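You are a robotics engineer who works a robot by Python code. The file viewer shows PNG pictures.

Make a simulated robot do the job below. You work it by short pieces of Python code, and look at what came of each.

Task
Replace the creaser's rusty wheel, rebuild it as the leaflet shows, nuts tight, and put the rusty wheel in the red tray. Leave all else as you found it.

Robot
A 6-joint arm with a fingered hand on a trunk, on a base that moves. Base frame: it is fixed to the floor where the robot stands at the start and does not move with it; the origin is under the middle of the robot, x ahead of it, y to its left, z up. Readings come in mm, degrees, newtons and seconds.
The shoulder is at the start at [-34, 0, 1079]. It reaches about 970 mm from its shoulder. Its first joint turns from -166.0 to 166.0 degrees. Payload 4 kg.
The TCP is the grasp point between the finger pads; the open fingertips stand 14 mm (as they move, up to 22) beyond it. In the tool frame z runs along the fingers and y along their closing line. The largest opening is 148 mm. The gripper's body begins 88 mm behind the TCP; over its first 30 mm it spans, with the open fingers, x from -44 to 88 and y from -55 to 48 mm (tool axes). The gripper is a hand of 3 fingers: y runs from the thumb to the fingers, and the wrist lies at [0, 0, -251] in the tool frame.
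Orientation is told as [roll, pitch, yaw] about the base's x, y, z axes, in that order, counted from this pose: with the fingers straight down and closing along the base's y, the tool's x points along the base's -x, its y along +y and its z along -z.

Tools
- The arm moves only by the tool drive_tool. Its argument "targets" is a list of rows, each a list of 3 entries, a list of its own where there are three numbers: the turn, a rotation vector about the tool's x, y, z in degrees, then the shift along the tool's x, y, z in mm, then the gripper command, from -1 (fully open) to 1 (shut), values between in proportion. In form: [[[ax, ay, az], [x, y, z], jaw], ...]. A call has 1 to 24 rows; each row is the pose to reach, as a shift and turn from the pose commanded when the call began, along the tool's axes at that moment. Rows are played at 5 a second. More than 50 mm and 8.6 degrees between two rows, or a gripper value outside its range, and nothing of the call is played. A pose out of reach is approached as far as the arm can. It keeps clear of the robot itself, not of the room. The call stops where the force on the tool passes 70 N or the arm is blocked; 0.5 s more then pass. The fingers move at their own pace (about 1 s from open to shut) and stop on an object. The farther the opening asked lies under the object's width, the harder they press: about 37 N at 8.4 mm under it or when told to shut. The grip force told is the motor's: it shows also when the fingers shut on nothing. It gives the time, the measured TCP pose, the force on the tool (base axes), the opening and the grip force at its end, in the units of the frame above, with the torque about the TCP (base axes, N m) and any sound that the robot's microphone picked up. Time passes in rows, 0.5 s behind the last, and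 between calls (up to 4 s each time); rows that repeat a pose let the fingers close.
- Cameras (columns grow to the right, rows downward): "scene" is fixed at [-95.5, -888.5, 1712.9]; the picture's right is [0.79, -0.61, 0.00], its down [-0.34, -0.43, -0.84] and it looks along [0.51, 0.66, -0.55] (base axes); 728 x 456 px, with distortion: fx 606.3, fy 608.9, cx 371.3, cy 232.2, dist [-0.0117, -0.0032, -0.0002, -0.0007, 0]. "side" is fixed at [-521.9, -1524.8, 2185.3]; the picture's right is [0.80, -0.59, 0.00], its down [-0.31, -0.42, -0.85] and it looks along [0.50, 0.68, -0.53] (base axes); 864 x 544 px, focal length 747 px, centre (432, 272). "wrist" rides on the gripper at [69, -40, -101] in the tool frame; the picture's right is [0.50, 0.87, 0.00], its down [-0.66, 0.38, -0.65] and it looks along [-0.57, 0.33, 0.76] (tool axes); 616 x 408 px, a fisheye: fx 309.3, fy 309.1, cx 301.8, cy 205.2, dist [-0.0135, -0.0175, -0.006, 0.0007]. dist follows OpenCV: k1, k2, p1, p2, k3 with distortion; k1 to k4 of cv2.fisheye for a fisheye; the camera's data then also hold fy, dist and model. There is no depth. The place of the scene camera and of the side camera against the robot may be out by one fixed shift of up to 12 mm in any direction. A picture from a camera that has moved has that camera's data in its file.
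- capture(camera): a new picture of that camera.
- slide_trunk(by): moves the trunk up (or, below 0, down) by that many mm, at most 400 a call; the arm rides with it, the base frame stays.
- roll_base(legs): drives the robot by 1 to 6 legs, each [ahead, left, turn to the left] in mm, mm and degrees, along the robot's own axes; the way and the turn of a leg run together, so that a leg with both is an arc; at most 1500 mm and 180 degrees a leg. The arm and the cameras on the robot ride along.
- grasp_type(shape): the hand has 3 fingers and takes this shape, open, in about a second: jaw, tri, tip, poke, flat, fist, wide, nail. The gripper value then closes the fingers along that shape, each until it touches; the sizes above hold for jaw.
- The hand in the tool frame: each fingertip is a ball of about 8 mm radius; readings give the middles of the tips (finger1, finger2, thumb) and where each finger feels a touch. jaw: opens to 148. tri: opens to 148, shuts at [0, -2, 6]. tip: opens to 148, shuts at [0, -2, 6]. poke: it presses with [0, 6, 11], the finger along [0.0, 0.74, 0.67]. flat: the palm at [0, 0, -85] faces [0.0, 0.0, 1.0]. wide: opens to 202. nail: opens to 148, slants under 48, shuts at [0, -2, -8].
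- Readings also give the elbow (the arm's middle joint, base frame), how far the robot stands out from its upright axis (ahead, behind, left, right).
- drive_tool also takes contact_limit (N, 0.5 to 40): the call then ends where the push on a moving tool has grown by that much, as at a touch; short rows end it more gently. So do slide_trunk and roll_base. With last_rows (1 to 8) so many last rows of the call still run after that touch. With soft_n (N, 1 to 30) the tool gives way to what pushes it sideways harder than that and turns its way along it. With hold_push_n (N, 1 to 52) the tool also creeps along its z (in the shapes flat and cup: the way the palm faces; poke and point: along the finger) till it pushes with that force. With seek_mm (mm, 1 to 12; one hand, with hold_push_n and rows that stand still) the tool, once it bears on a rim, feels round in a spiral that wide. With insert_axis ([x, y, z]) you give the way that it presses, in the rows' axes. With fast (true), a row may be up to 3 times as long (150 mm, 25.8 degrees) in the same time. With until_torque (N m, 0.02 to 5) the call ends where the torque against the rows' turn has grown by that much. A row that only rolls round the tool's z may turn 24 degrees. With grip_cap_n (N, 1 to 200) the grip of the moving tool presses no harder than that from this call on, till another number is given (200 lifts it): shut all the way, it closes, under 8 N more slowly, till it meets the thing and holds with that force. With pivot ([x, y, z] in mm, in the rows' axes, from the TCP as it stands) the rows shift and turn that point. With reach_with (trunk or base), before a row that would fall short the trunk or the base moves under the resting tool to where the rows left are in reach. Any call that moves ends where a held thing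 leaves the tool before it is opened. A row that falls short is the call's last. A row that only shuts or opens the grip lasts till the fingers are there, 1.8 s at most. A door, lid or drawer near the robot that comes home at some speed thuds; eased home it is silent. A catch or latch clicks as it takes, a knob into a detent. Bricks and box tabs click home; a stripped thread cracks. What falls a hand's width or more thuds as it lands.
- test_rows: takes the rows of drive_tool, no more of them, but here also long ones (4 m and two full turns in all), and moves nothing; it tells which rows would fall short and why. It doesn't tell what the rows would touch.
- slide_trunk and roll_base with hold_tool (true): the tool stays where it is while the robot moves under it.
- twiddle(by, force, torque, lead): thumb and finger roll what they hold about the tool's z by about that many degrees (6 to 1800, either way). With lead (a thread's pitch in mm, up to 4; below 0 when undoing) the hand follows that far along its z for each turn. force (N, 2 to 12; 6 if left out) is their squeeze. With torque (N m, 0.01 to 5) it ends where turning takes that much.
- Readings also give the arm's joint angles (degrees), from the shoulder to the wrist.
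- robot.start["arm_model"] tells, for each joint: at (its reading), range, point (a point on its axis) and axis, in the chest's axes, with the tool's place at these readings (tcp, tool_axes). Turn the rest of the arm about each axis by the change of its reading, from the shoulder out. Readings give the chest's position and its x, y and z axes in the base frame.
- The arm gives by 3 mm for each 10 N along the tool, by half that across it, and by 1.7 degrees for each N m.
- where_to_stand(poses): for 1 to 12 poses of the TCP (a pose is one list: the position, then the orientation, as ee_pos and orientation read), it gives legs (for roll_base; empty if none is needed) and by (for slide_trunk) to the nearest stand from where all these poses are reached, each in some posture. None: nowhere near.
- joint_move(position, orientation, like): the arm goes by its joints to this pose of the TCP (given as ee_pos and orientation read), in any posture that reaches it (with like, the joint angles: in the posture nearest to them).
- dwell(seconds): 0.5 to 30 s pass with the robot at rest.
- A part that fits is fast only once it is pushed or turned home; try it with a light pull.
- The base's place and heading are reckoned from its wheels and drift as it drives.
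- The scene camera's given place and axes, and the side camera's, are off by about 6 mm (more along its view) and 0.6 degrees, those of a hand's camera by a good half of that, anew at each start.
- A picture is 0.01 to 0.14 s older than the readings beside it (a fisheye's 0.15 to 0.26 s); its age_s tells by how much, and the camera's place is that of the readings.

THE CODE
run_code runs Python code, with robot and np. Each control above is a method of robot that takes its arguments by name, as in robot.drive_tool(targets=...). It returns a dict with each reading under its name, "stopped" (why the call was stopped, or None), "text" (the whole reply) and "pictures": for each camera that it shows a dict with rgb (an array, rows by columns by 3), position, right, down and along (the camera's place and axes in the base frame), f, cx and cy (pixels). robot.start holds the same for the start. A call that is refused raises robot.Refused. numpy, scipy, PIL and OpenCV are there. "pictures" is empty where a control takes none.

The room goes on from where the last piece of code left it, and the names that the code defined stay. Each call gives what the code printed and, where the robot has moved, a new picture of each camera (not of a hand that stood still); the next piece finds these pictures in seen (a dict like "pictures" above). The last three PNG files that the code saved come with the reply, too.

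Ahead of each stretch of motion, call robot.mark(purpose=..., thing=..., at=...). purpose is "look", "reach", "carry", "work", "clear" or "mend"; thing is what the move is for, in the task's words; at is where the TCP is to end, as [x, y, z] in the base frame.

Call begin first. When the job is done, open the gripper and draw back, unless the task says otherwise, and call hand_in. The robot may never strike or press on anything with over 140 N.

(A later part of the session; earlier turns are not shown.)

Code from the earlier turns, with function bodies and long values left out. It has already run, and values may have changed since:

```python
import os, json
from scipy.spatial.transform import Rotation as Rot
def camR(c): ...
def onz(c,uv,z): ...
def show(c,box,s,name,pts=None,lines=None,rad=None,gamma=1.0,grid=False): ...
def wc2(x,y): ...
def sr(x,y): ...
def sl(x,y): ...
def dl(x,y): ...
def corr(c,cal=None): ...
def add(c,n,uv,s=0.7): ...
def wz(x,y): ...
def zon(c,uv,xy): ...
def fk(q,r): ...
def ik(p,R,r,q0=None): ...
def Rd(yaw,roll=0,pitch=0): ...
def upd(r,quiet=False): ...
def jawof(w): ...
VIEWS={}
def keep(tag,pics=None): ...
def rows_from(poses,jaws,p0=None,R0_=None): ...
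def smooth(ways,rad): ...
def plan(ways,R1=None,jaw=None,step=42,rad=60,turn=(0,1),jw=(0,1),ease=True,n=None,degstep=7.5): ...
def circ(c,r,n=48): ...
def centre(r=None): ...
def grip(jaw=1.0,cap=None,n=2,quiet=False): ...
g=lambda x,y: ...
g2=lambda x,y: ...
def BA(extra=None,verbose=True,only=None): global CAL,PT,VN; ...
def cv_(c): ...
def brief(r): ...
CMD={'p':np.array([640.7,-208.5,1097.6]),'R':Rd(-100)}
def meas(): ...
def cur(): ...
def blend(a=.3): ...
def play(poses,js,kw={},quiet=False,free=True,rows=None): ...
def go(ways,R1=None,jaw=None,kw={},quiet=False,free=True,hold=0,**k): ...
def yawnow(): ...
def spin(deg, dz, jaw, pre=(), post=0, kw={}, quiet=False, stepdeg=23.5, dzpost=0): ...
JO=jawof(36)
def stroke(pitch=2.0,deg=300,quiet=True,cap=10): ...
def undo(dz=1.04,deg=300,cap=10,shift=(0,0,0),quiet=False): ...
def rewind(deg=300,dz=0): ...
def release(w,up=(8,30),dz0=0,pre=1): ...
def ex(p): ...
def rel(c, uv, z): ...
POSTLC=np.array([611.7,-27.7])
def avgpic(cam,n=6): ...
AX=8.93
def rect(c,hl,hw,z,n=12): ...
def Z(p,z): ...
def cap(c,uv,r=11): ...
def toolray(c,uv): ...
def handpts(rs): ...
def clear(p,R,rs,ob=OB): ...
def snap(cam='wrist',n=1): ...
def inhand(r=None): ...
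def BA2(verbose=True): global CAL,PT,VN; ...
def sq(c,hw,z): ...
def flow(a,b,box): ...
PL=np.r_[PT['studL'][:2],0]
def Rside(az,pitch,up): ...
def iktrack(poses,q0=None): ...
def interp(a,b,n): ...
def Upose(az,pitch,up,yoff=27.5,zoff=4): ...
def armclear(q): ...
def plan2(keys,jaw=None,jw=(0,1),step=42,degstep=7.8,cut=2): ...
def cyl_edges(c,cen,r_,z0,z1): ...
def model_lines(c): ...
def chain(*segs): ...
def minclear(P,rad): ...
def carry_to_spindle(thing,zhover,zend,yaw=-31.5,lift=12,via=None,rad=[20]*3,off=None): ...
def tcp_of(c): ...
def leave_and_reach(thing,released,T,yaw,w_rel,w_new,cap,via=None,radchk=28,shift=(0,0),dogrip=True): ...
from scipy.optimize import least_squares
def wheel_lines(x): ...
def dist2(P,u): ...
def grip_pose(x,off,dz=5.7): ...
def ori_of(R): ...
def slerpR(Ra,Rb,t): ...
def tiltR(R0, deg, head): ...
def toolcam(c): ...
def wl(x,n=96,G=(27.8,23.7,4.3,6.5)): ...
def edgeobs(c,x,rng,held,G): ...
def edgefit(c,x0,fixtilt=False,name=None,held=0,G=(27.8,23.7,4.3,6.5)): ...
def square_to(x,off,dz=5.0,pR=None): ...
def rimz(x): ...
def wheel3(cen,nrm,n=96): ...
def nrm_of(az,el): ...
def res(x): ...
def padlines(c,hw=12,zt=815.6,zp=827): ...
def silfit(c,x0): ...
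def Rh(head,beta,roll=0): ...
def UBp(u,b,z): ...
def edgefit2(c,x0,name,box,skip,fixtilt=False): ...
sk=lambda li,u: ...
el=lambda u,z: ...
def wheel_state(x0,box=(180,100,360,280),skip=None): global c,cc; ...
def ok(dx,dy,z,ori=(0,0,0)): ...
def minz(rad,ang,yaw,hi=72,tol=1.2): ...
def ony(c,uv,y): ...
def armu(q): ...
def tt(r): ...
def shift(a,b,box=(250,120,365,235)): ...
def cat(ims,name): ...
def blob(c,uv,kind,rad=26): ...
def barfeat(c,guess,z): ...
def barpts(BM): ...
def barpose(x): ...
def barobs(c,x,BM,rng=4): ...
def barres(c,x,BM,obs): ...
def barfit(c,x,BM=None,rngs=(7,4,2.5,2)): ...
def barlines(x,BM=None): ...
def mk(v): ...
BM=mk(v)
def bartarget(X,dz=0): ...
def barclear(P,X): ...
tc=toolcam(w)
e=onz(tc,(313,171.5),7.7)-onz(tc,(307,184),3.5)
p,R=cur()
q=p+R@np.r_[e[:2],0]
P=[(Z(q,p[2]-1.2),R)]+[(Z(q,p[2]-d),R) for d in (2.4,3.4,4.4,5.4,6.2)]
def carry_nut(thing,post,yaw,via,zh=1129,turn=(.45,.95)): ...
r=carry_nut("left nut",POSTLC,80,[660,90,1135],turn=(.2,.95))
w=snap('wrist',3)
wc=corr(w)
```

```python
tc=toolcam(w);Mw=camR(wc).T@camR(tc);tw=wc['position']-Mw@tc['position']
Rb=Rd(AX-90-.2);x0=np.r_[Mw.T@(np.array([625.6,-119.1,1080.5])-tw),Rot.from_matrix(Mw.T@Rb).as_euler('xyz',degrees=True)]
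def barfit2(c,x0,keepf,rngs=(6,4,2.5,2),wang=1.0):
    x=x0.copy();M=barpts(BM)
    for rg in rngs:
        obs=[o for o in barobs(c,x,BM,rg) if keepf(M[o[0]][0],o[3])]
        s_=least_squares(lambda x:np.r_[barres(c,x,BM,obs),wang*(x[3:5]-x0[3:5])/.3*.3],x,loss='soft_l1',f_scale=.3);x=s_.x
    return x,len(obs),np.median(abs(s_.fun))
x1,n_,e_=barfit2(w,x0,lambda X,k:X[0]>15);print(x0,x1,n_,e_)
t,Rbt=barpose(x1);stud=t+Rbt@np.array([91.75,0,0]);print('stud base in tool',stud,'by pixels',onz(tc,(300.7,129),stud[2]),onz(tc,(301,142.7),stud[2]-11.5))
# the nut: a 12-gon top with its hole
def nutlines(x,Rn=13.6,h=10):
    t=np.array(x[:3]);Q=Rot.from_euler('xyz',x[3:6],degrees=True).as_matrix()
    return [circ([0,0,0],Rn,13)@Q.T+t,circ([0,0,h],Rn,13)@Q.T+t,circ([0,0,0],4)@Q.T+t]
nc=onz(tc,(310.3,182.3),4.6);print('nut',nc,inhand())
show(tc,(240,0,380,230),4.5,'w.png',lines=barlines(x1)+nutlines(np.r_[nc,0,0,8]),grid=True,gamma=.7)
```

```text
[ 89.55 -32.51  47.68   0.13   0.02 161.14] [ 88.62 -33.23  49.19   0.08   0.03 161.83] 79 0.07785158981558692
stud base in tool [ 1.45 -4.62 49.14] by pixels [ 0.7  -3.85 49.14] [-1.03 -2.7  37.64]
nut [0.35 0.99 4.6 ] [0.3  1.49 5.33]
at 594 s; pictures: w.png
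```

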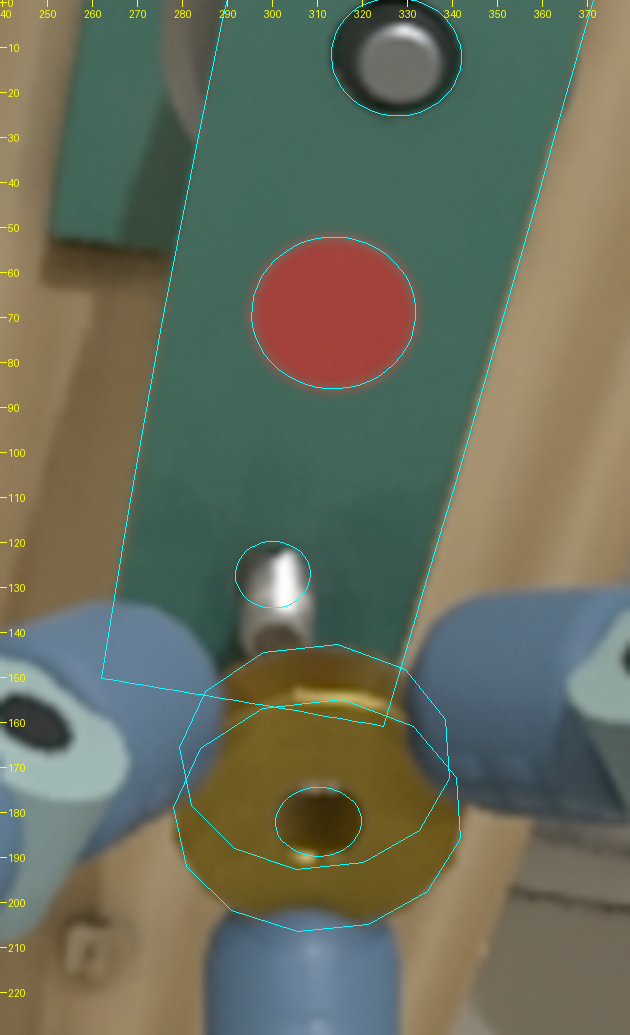

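```python
p,R=cur();q=p+R@np.array([0.5,-4.8,0]);ZSEAT=p[2]-(49.15-14.6);print(q,ZSEAT)
zs_=[1122,1116,1111,1108,1106,1104.5,1103,1101.5,1100,1098.5,1097]
P=[(Z(p+(q-p)*min(1,(i+1)/2),z),R) for i,z in enumerate(zs_)]
r=play(P,[1.0]*len(P),kw=dict(contact_limit=3),free=False);tt(r);print(CMD['p'])
w=snap('wrist',2)
show(w,(240,90,380,230),7,'w.png',grid=True,gamma=.8)
```

```text
[ 616.32  -28.77 1128.85] 1094.3
t 596.2 pos [616.2, -28.3, 1109.3] ori [-0.1, -0.1, 79.8] F [0.2, 0.2, 1.2] T [0.0, -0.01, -0.02] w 21.9 gf 10.6 stop stopped in row 6: the force on the tool changed by as much as was asked; the commanded pose now lies on the row's line, as far along as the tool got {}
   tips [[16.6, 10.0, 5.6], [-16.0, 10.0, 4.7], [0.6, -16.9, 5.7]] touch [[12.2, 6.6, 5.2], [-10.5, 9.4, 5.0], [1.7, -11.8, 5.3]]
  tip r 19.4 z 5.6 touch r 13.9 lat -0.6 z 5.2
  tip r 18.9 z 4.7 touch r 13.9 lat -2.4 z 5.0
  tip r 16.9 z 5.7 touch r 11.9 lat 1.3 z 5.3
[ 616.32  -28.77 1109.35]
at 596 s; pictures: scene, wrist, side, w.png
```

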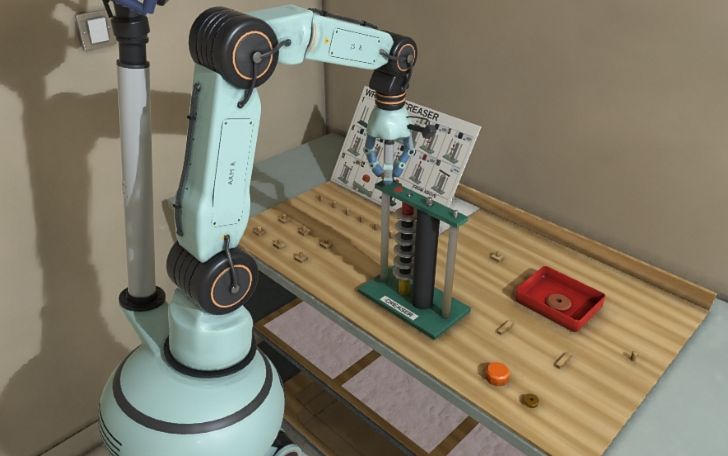

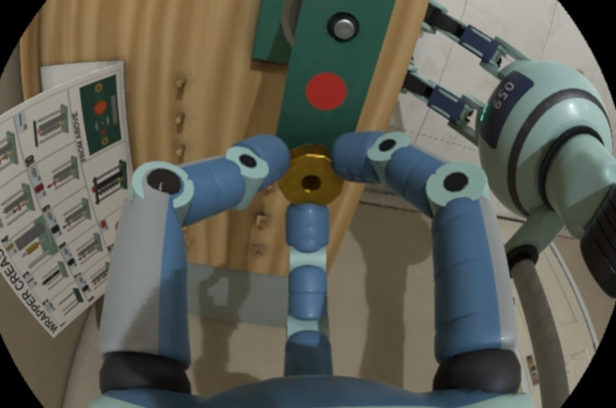

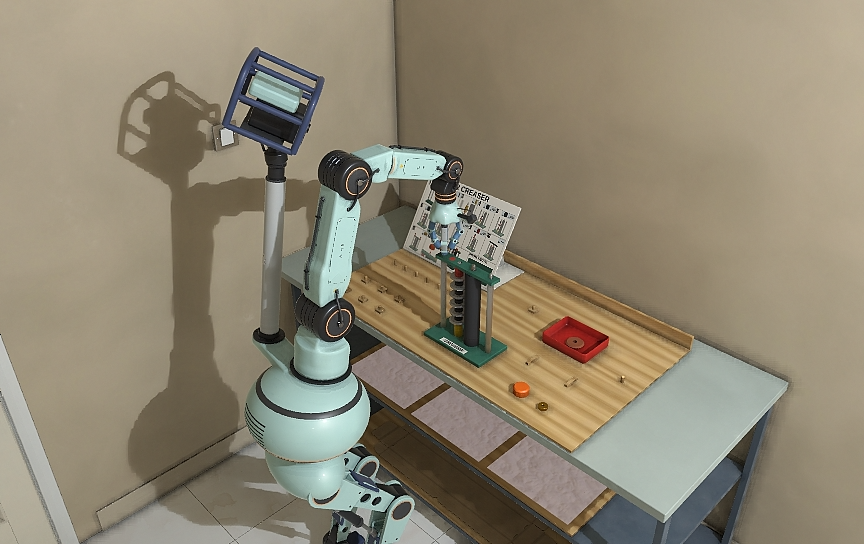

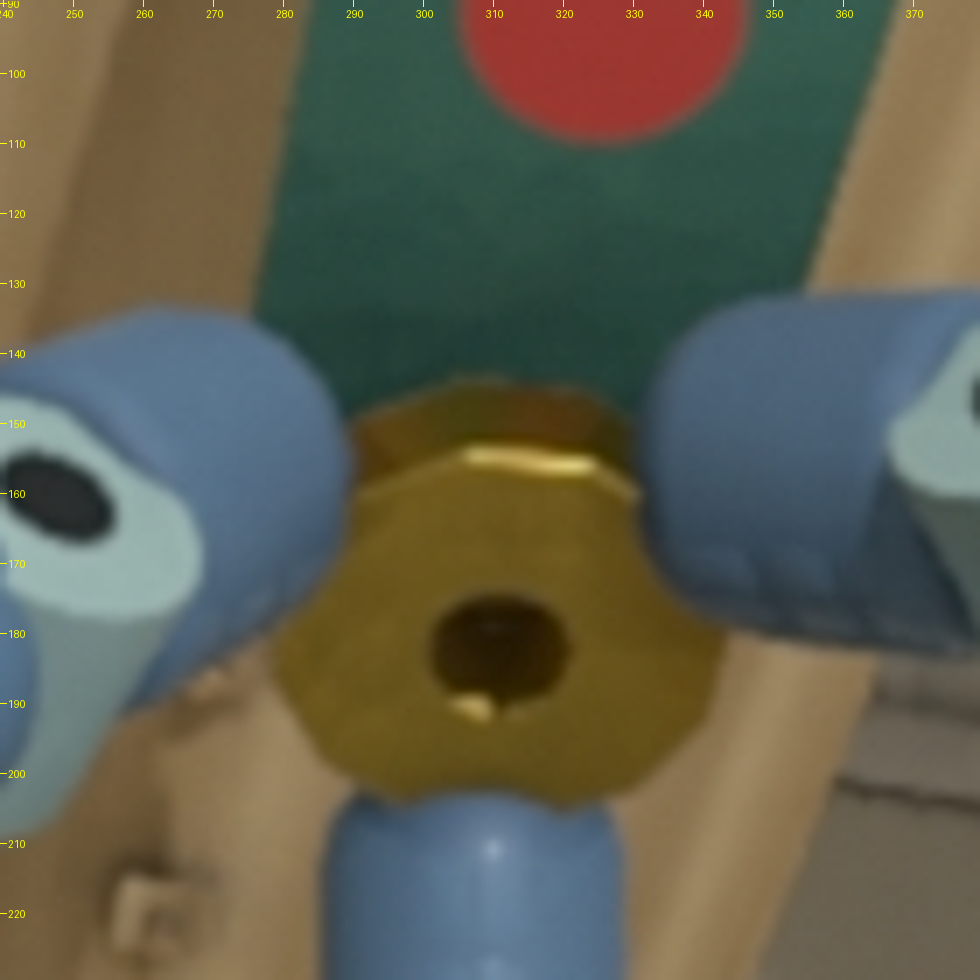

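```python
def studin(w,side=+1,show_=True,name='w.png'):
    wc=corr(w);tc=toolcam(w);Mw=camR(wc).T@camR(tc);tw=wc['position']-Mw@tc['position']
    Rb=Rd(AX-90-.3);x0=np.r_[Mw.T@(np.array([625.6,-119.1,1079.8])-tw),Rot.from_matrix(Mw.T@Rb).as_euler('xyz',degrees=True)]
    x1,n_,e_=barfit2(w,x0,(lambda X,k:15<X[0]) if side>0 else (lambda X,k:X[0]<35),rngs=(8,5,3,2))
    t,Rbt=barpose(x1);stud=t+Rbt@np.array([91.75*side,0,0]);print('fit',x1,n_,e_,'stud base in tool',stud,'tool',tw)
    if show_: show(tc,(220,0,400,230),4.5,name,lines=barlines(x1),grid=True,gamma=.7)
    return stud,x1
st,x1=studin(w);print(onz(toolcam(w),(310.7,182.5),4.6))
st0,_=studin(VIEWS['v19']['wrist'],name='a.png');print(onz(toolcam(w),(307.5,181),4.6))
st0,_=studin(VIEWS['v20']['wrist'],name='b.png')
```

```text
fit [ 86.97 -27.15  28.87  -0.67   0.03 161.72] 89 0.11431843904614737 stud base in tool [-0.15  1.62 28.82] tool [ 615.26  -28.44 1109.66]
[0.34 1.19 4.6 ]
fit [ 86.86 -32.2   16.59  -1.02   0.2  159.76] 89 0.09990385822282769 stud base in tool [ 0.77 -0.46 16.26] tool [ 612.63  -26.73 1097.19]
[ 0.35 -0.38  4.6 ]
fit [ 87.8  -30.5   27.71  -1.24   0.15 162.01] 88 0.11969612897604998 stud base in tool [ 0.54 -2.17 27.47] tool [ 611.68  -28.61 1106.65]
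at 596 s; pictures: w.png, a.png, b.png
```

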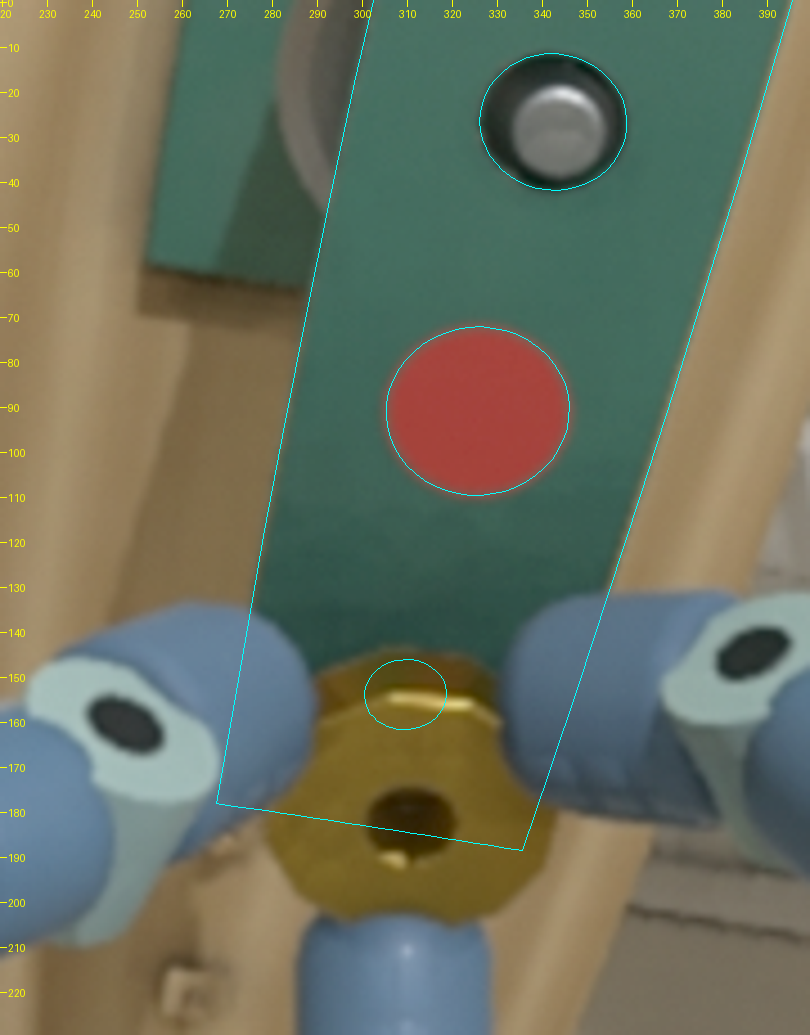

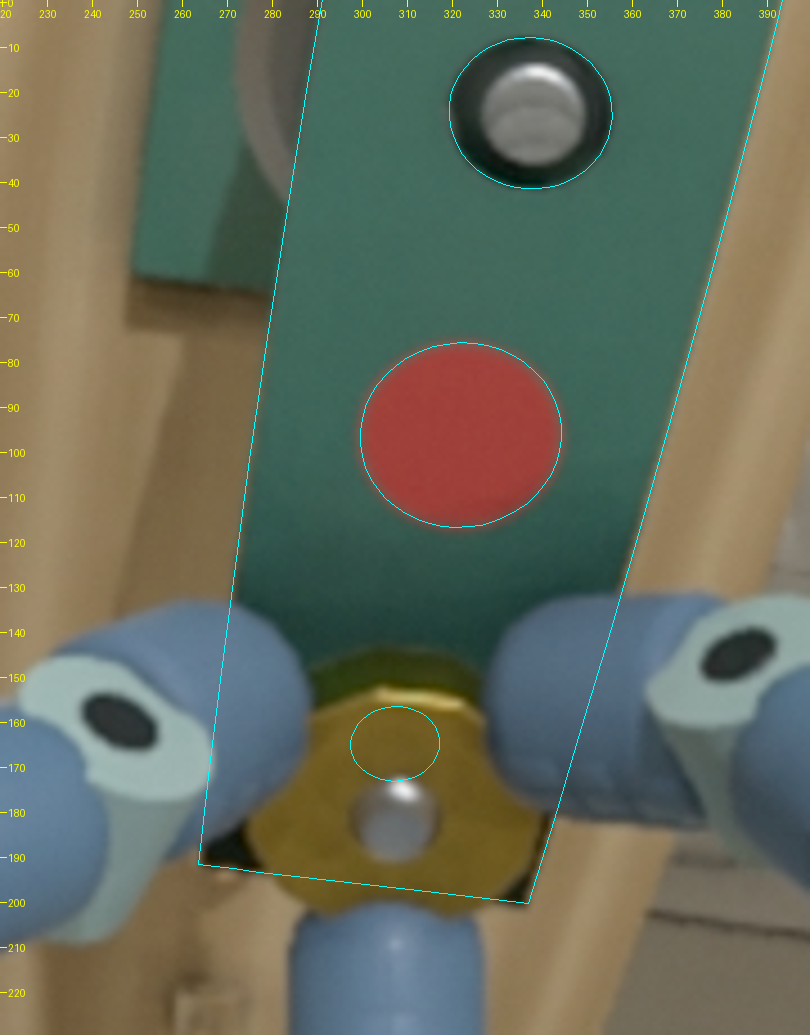

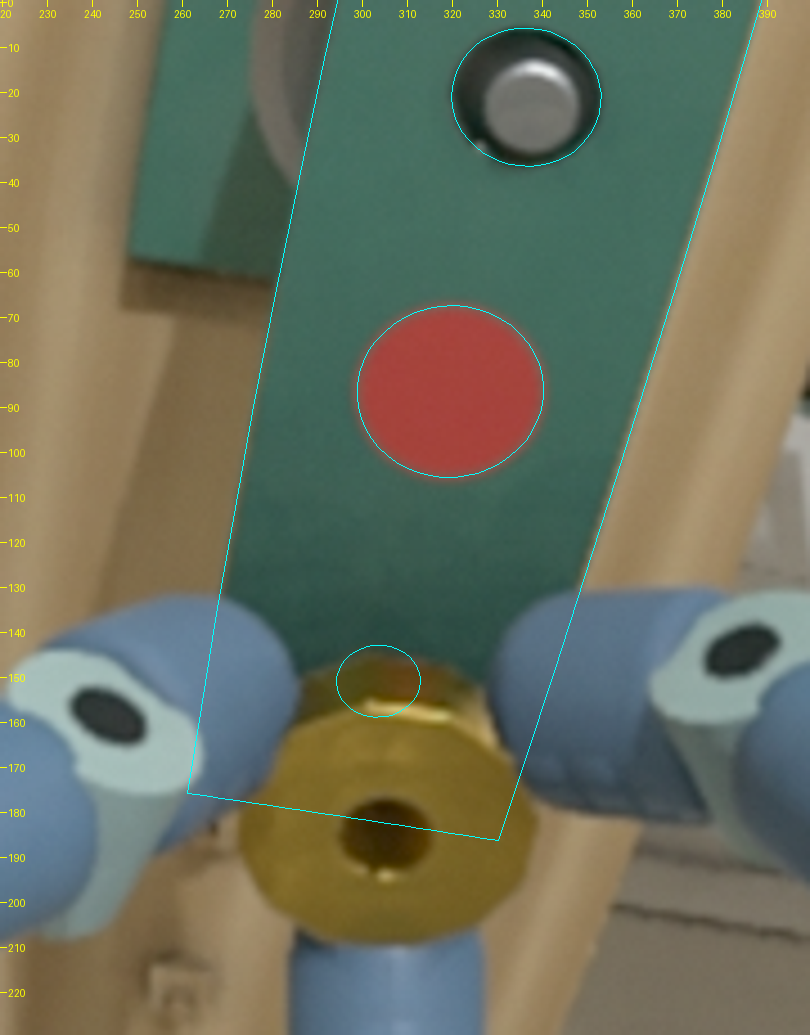

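```python
p,R=cur();q=p+R@np.array([-0.8,0.7,0])
zs_=[p[2],1107.5,1106,1104.5,1103,1101.5,1100,1098.5,1097]
P=[(Z(q,z),R) for z in zs_]
r=play(P,[1.0]*len(P),kw=dict(contact_limit=4),free=False);tt(r);print(CMD['p'])
w=snap('wrist',2);st,x1=studin(w,name='a.png')
show(w,(240,90,380,230),7,'w.png',grid=True,gamma=.8)
```

```text
t 598.7 pos [615.0, -26.6, 1100.3] ori [-0.1, -0.1, 79.8] F [-2.7, 1.8, 0.7] T [0.04, 0.0, 0.02] w 22.4 gf 9.8 stop stopped in row 9: the force on the tool changed by as much as was asked; the commanded pose now lies on the row's line, as far along as the tool got {}
   tips [[16.2, 11.2, 5.7], [-17.0, 10.8, 5.0], [0.5, -15.6, 4.9]] touch [[11.6, 8.6, 5.7], [-12.0, 9.0, 5.4], [2.3, -10.9, 5.0]]
  tip r 19.7 z 5.7 touch r 14.4 lat 0.5 z 5.7
  tip r 20.1 z 5.0 touch r 15.0 lat -1.2 z 5.4
  tip r 15.6 z 4.9 touch r 11.0 lat 1.9 z 5.0
[ 615.77  -27.86 1100.3 ]
fit [ 88.73 -28.04  19.8   -0.8   -0.02 161.71] 89 0.11838746437742517 stud base in tool [ 1.62  0.76 19.82] tool [ 615.27  -25.74 1099.44]
at 599 s; pictures: scene, wrist, side, a.png, w.png
```

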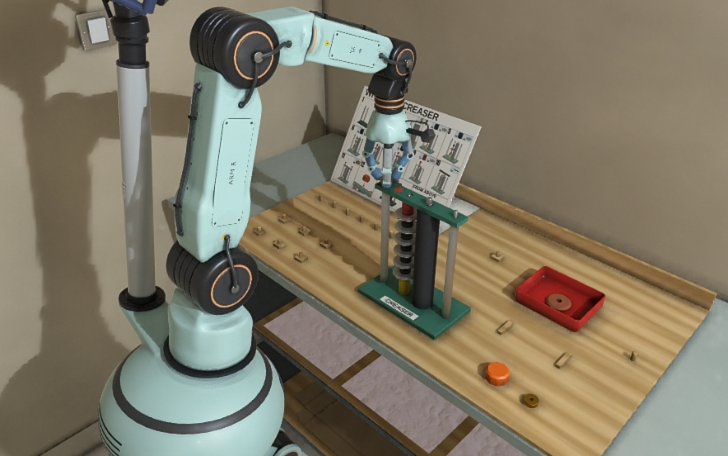

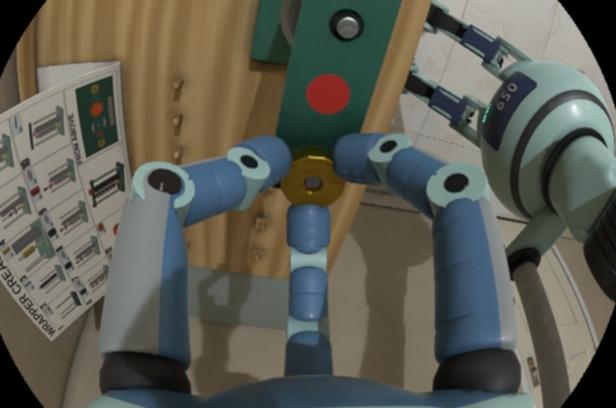

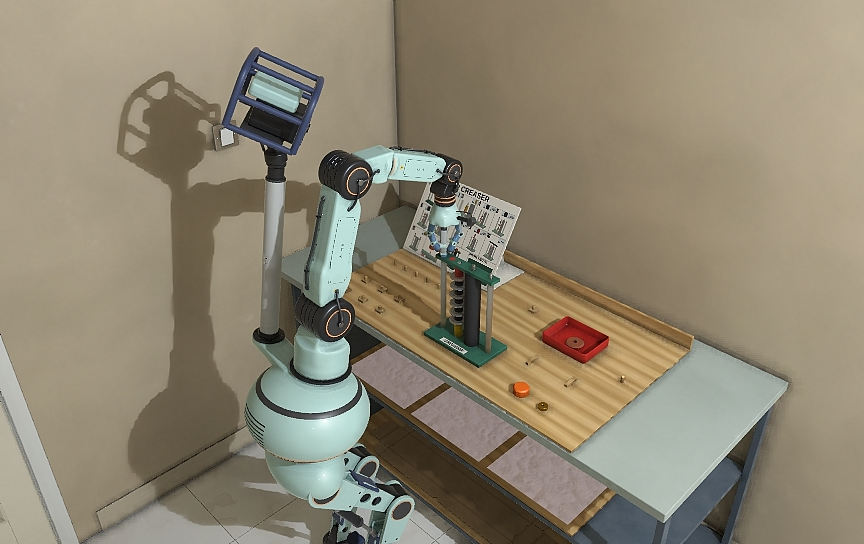

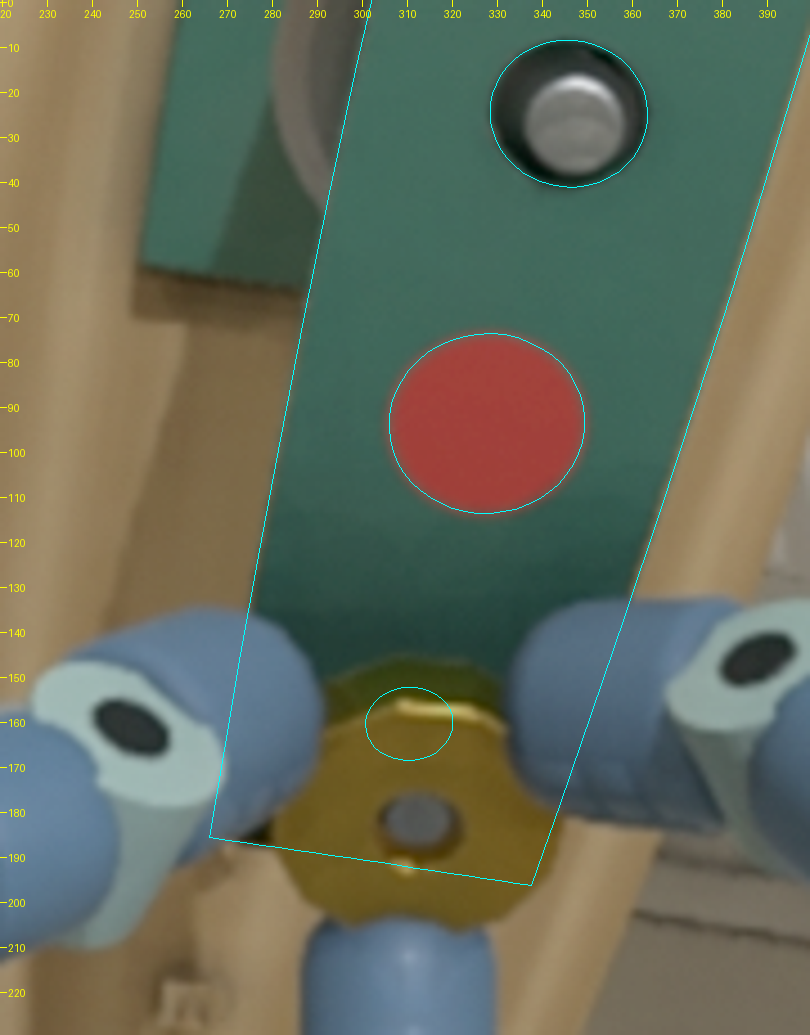

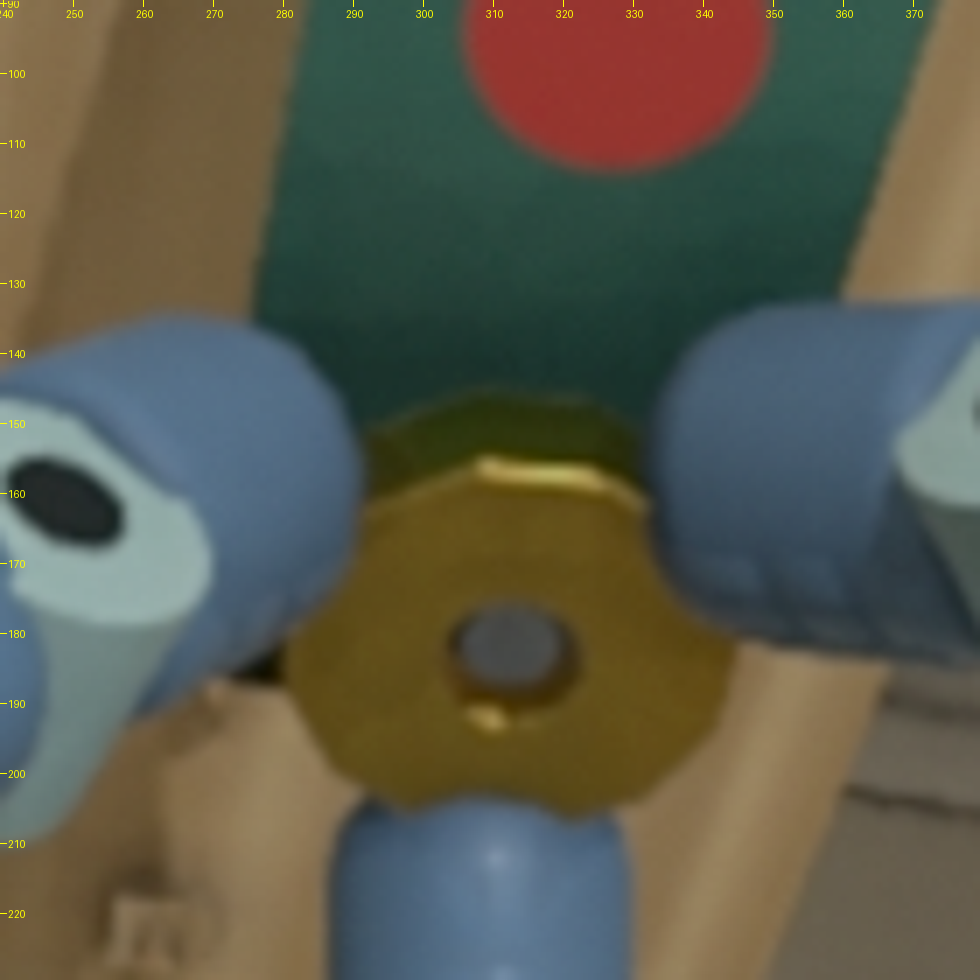

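```python
def turn(deg,dz,jaw,pre=(),post=0,kw={},shift=(0,0,0),piv=None,quiet=False,stepdeg=23.5):
    # deg>0: clockwise from above (tighten); shift: base-frame shift made in the rows before the turn
    p0,Ra=cur();n=int(np.ceil(abs(deg)/stepdeg));sh=Ra.T@np.array(shift,float);o=np.zeros(3) if piv is None else np.array(piv,float)
    rows=[[[0,0,0],sh.round(2).tolist(),float(j)] for j in pre];poses=[(p0+Ra@sh,Ra)]*len(pre)
    for a,z in [(deg*i/n,dz*i/n) for i in range(1,n+1)]+[(deg,dz)]*post:
        Q=Ra@Rot.from_rotvec([0,0,a],degrees=True).as_matrix();s3=sh+[0,0,-z]
        rows.append([[0,0,float(a)],s3.round(2).tolist(),float(jaw)]);poses.append((p0+Ra@(s3+o)-Q@o,Q))
    k=dict(kw)
    if piv is not None: k['pivot']=list(piv)
    return play(poses,[jaw]*len(rows),k,quiet,free=False,rows=rows)
SL=cur()[0][:2]+[-2.6,0.6];print(SL)
robot.mark(purpose="work",thing="left nut",at=[float(SL[0]),float(SL[1]),1096.0])
r=turn(320,-1.1,1.0,pre=(1.0,),post=2,shift=(-1.3,0.6,-0.9),piv=[0.3,1.3,0],kw=dict(until_torque=0.2));tt(r);print(CMD['p'],yawnow(),inhand(),r["joints allow a turn about the tool's z of"])
w=snap('wrist',2)
show(w,(240,90,380,230),7,'w.png',grid=True,gamma=.8)
```

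```text
[613.17 -27.26]
t 602.2 pos [614.2, -26.2, 1098.8] ori [0.1, 0.0, 119.8] F [-0.51, 2.71, 2.3] T [0.05, 0.03, 0.0] w 23.0 gf 9.7 stop None {}
   tips [[16.0, 9.5, 4.8], [-16.9, 9.1, 5.0], [-0.4, -17.4, 6.0]] touch [[10.9, 6.7, 5.3], [-12.3, 8.3, 4.9], [0.9, -11.9, 5.9]]
  tip r 18.6 z 4.8 touch r 12.8 lat 0.2 z 5.3
  tip r 19.2 z 5.0 touch r 14.8 lat -1.5 z 4.9
  tip r 17.4 z 6.0 touch r 11.9 lat 1.2 z 5.9
[ 614.11  -26.42 1098.3 ] 119.96398479272888 [-0.35  1.02  5.27] [10.0, -330.0]
at 602 s; pictures: scene, wrist, side, w.png
```

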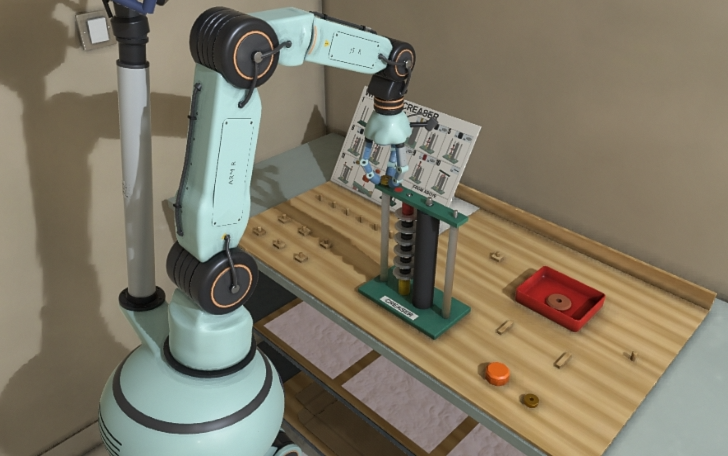

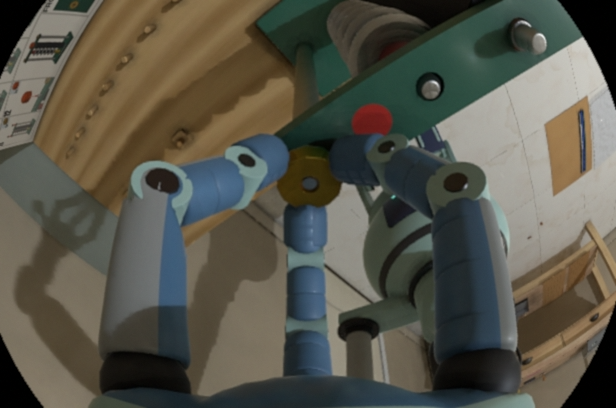

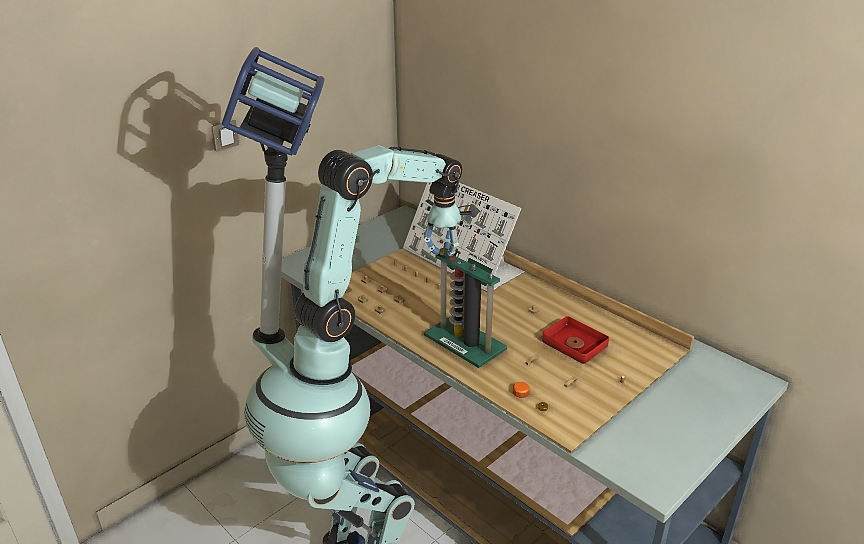

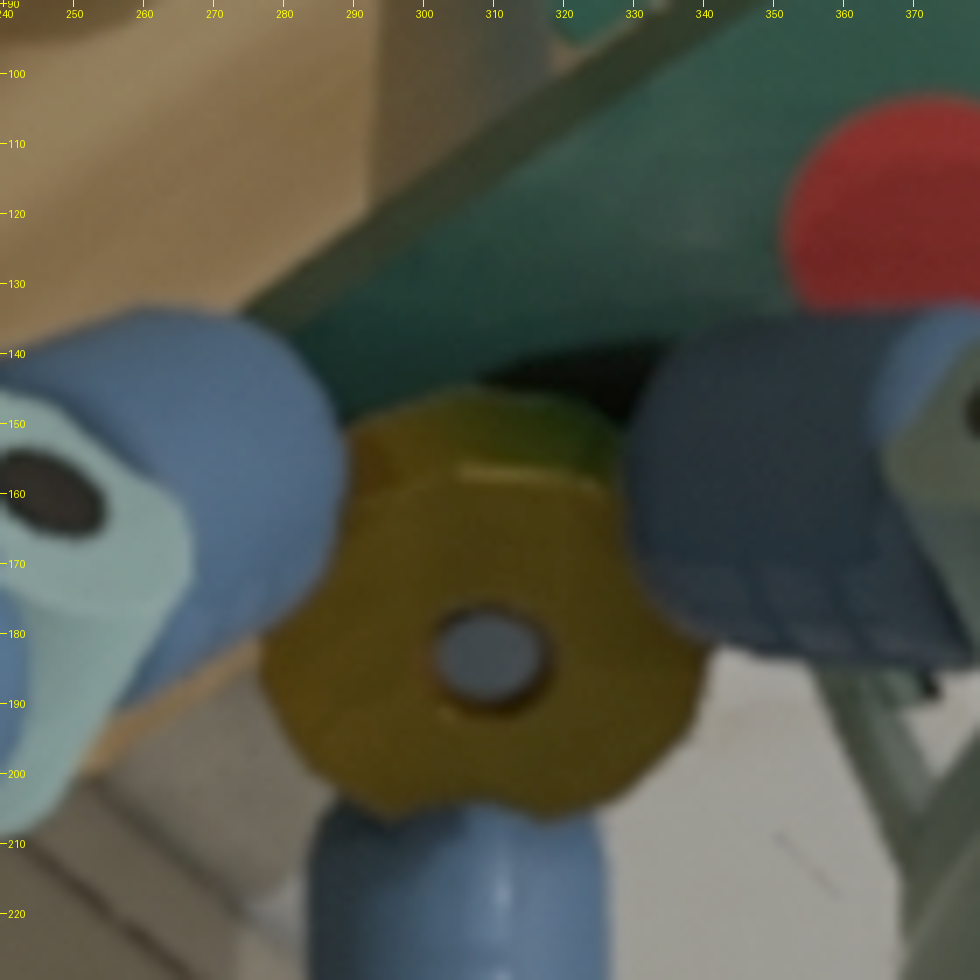

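```python
SL=np.array([613.0,-26.4])
def tstroke(S,z,deg=320,dz=-1.1,cap=10,tq=0.15,back=None,step=23.5):
    p,R=cur();sh=np.r_[S-p[:2],z-p[2]]
    r=turn(-(back or deg),0,JO,pre=(JO,),shift=sh,quiet=True)
    assert r['stopped'] is None
    print('  open: F',r['force'],'touch',r.get('touch'))
    r=turn(deg,dz,1.0,pre=(1.0,),post=2,kw=dict(grip_cap_n=cap,until_torque=tq),stepdeg=step);tt(r)
    print('  cmd',CMD['p'],'yaw',round(yawnow(),1),'inhand',inhand(),r["joints allow a turn about the tool's z of"])
    return r
r=tstroke(SL,1097.2)
w=snap('wrist',2);a=show(w,(260,130,360,230),8,'tmp.png',grid=True,gamma=.8);ims=[a]
if r['stopped'] is None and r['grip_width']>20:
    r=tstroke(SL,1096.8)
    w=snap('wrist',2);ims.append(show(w,(260,130,360,230),8,'tmp.png',grid=True,gamma=.8))
cat(ims,'cmp.png');os.remove('tmp.png')
```

```text
open: F [-1.2, -0.3, -0.6] touch None
t 610.1 pos [613.4, -25.6, 1095.2] ori [-0.1, 0.1, 120.2] F [-1.33, 1.21, -0.14] T [-0.03, 0.08, 0.04] w 23.7 gf 9.8 stop None {}
   tips [[16.2, 8.8, 5.9], [-16.9, 10.0, 5.6], [0.1, -17.9, 4.9]] touch [[11.6, 7.1, 7.1], [-11.2, 7.9, 5.2], [0.7, -12.6, 4.8]]
  tip r 18.4 z 5.9 touch r 13.6 lat 0.7 z 7.1
  tip r 19.6 z 5.6 touch r 13.7 lat -1.1 z 5.2
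  tip r 17.9 z 4.9 touch r 12.6 lat 0.6 z 4.8
  cmd [ 613.   -26.4 1096.1] yaw 120.0 inhand [-0.66  0.76  5.47] [10.0, -330.0]
  open: F [-0.4, -0.8, 0.0] touch None
t 618.5 pos [613.9, -27.0, 1096.8] ori [-0.1, 0.0, 119.6] F [-1.21, 3.51, 1.02] T [0.04, 0.1, 0.02] w 23.9 gf 9.8 stop None {}
   tips [[15.5, 9.3, 5.8], [-16.3, 9.5, 5.7], [-0.2, -18.1, 5.0]] touch [[11.3, 6.8, 5.8], [-11.6, 7.5, 8.2], [1.0, -14.1, 4.2]]
  tip r 18.1 z 5.8 touch r 13.2 lat 0.0 z 5.8
  tip r 18.9 z 5.7 touch r 13.8 lat -0.6 z 8.2
  tip r 18.1 z 5.0 touch r 14.1 lat 1.2 z 4.2
  cmd [ 613.   -26.4 1095.7] yaw 120.0 inhand [-0.46  0.25  5.5 ] [10.0, -330.0]
at 619 s; pictures: scene, wrist, side, cmp.png
```

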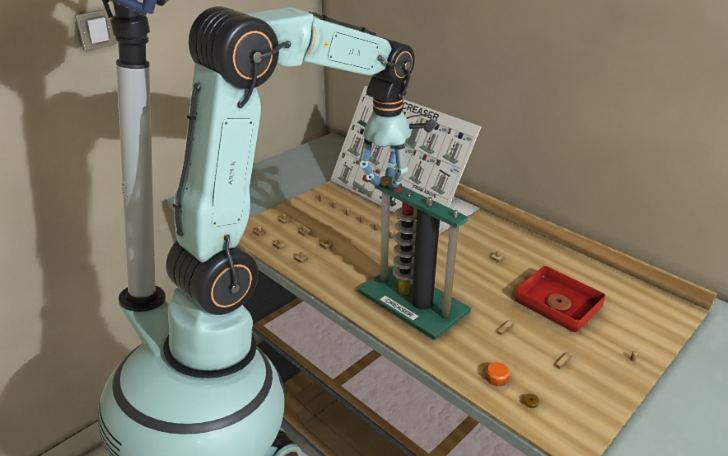

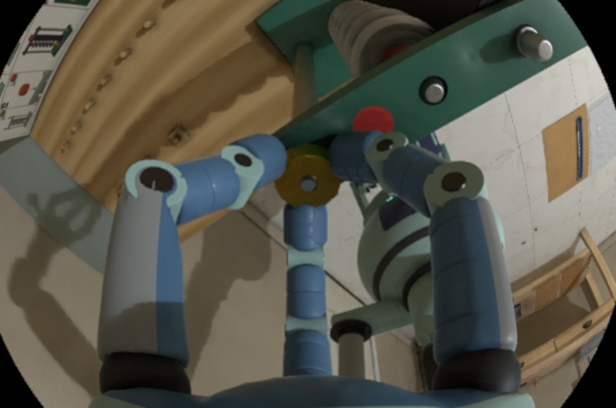

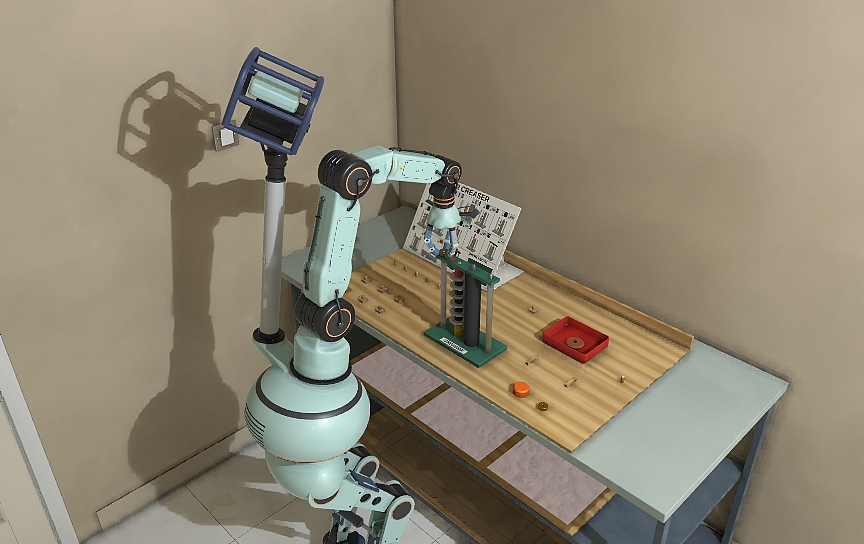

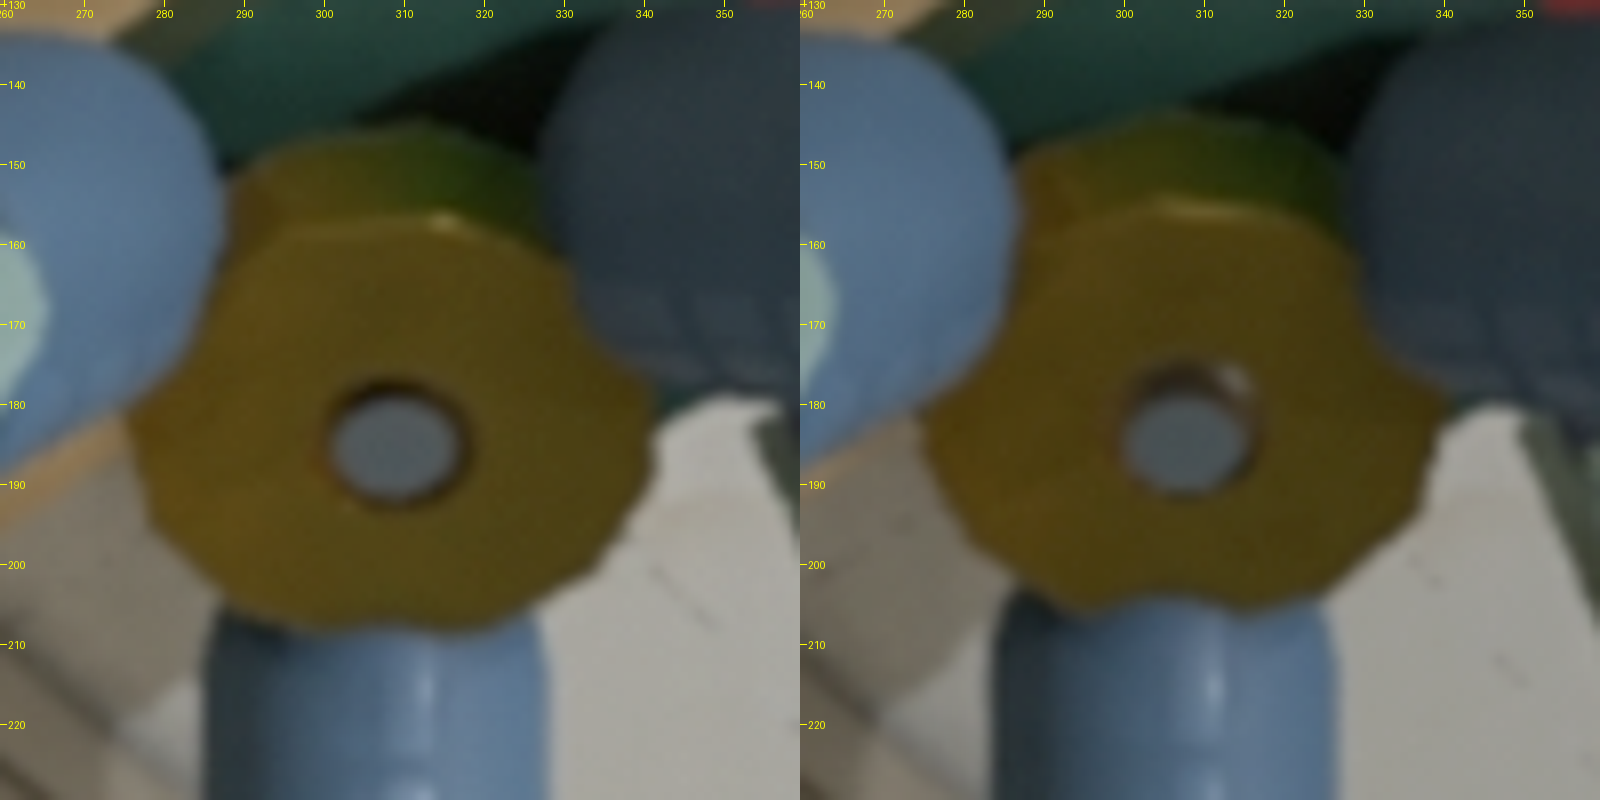

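```python
SL=SL+[-0.3,0.5]
r=tstroke(SL,1096.3,deg=320,dz=-0.4,cap=15,tq=0.2,step=16)
print(r['text'])
w=snap('wrist',2)
cat([show(w,(260,130,360,230),8,'tmp.png',grid=True,gamma=.8),show(VIEWS['v18']['wrist'],(260,130,360,230),8,'tmp.png',grid=True,gamma=.8)],'cmp.png');os.remove('tmp.png')
```

```text
open: F [-1.1, -0.2, 1.0] touch [[24.2, 10.2, 14.8], None, None]
t 624.6 pos [614.8, -21.5, 1094.7] ori [-0.2, -0.4, 62.6] F [1.5, 5.2, 0.3] T [-0.02, 0.03, 0.04] w 25.8 gf 14.7 stop stopped in row 4: the torque grew by the amount asked; the commanded pose is now the measured one {}
   tips [[18.6, 16.3, 6.5], [-12.2, 6.1, 3.1], [0.1, -18.8, 6.1]] touch [[20.0, 13.1, 14.1], [-6.7, 4.3, 2.4], [3.6, -20.5, 14.5]]
  tip r 24.7 z 6.5 touch r 23.7 lat -3.3 z 14.1
  tip r 13.6 z 3.1 touch r 7.9 lat -0.8 z 2.4
  tip r 18.8 z 6.1 touch r 20.5 lat 3.5 z 14.5
  cmd [ 612.7   -25.9  1096.28] yaw 62.4 inhand [6.89 0.04 5.23] [310.0, -20.0]
clock: 624.6
ee_pos: [614.8, -21.5, 1094.7]
orientation: [-0.2, -0.4, 62.6]
force: [1.5, 5.2, 0.3]
torque: [-0.02, 0.03, 0.04]
grip_width: 25.8
grip_force: 14.7
shape: jaw
fingertips: [[18.6, 16.3, 6.5], [-12.2, 6.1, 3.1], [0.1, -18.8, 6.1]]
touch: [[20.0, 13.1, 14.1], [-6.7, 4.3, 2.4], [3.6, -20.5, 14.5]]
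joint angles: [-7.5, -1.4, 0.0, 103.7, -1.0, 67.8, -144.4]
elbow: [281.7, -69.6, 1438.5]
joints allow a turn about the tool's z of: [310.0, -20.0]
trunk travel left (down, up): [-226.0, 90.0]
robot x, y, heading: [224.6, -75.3, 0.3]
stands out: [450.0, 302.0, 370.0, 260.0]
chest position: [160.7, -74.9, 1078.9]
chest axes: [[0.9857, 0.0069, -0.1683], [-0.0072, 1.0, -0.0008], [0.1683, 0.002, 0.9857]]
stopped in row 4: the torque grew by the amount asked; the commanded pose is now the measured one
at 625 s; pictures: scene, wrist, side, cmp.png
```

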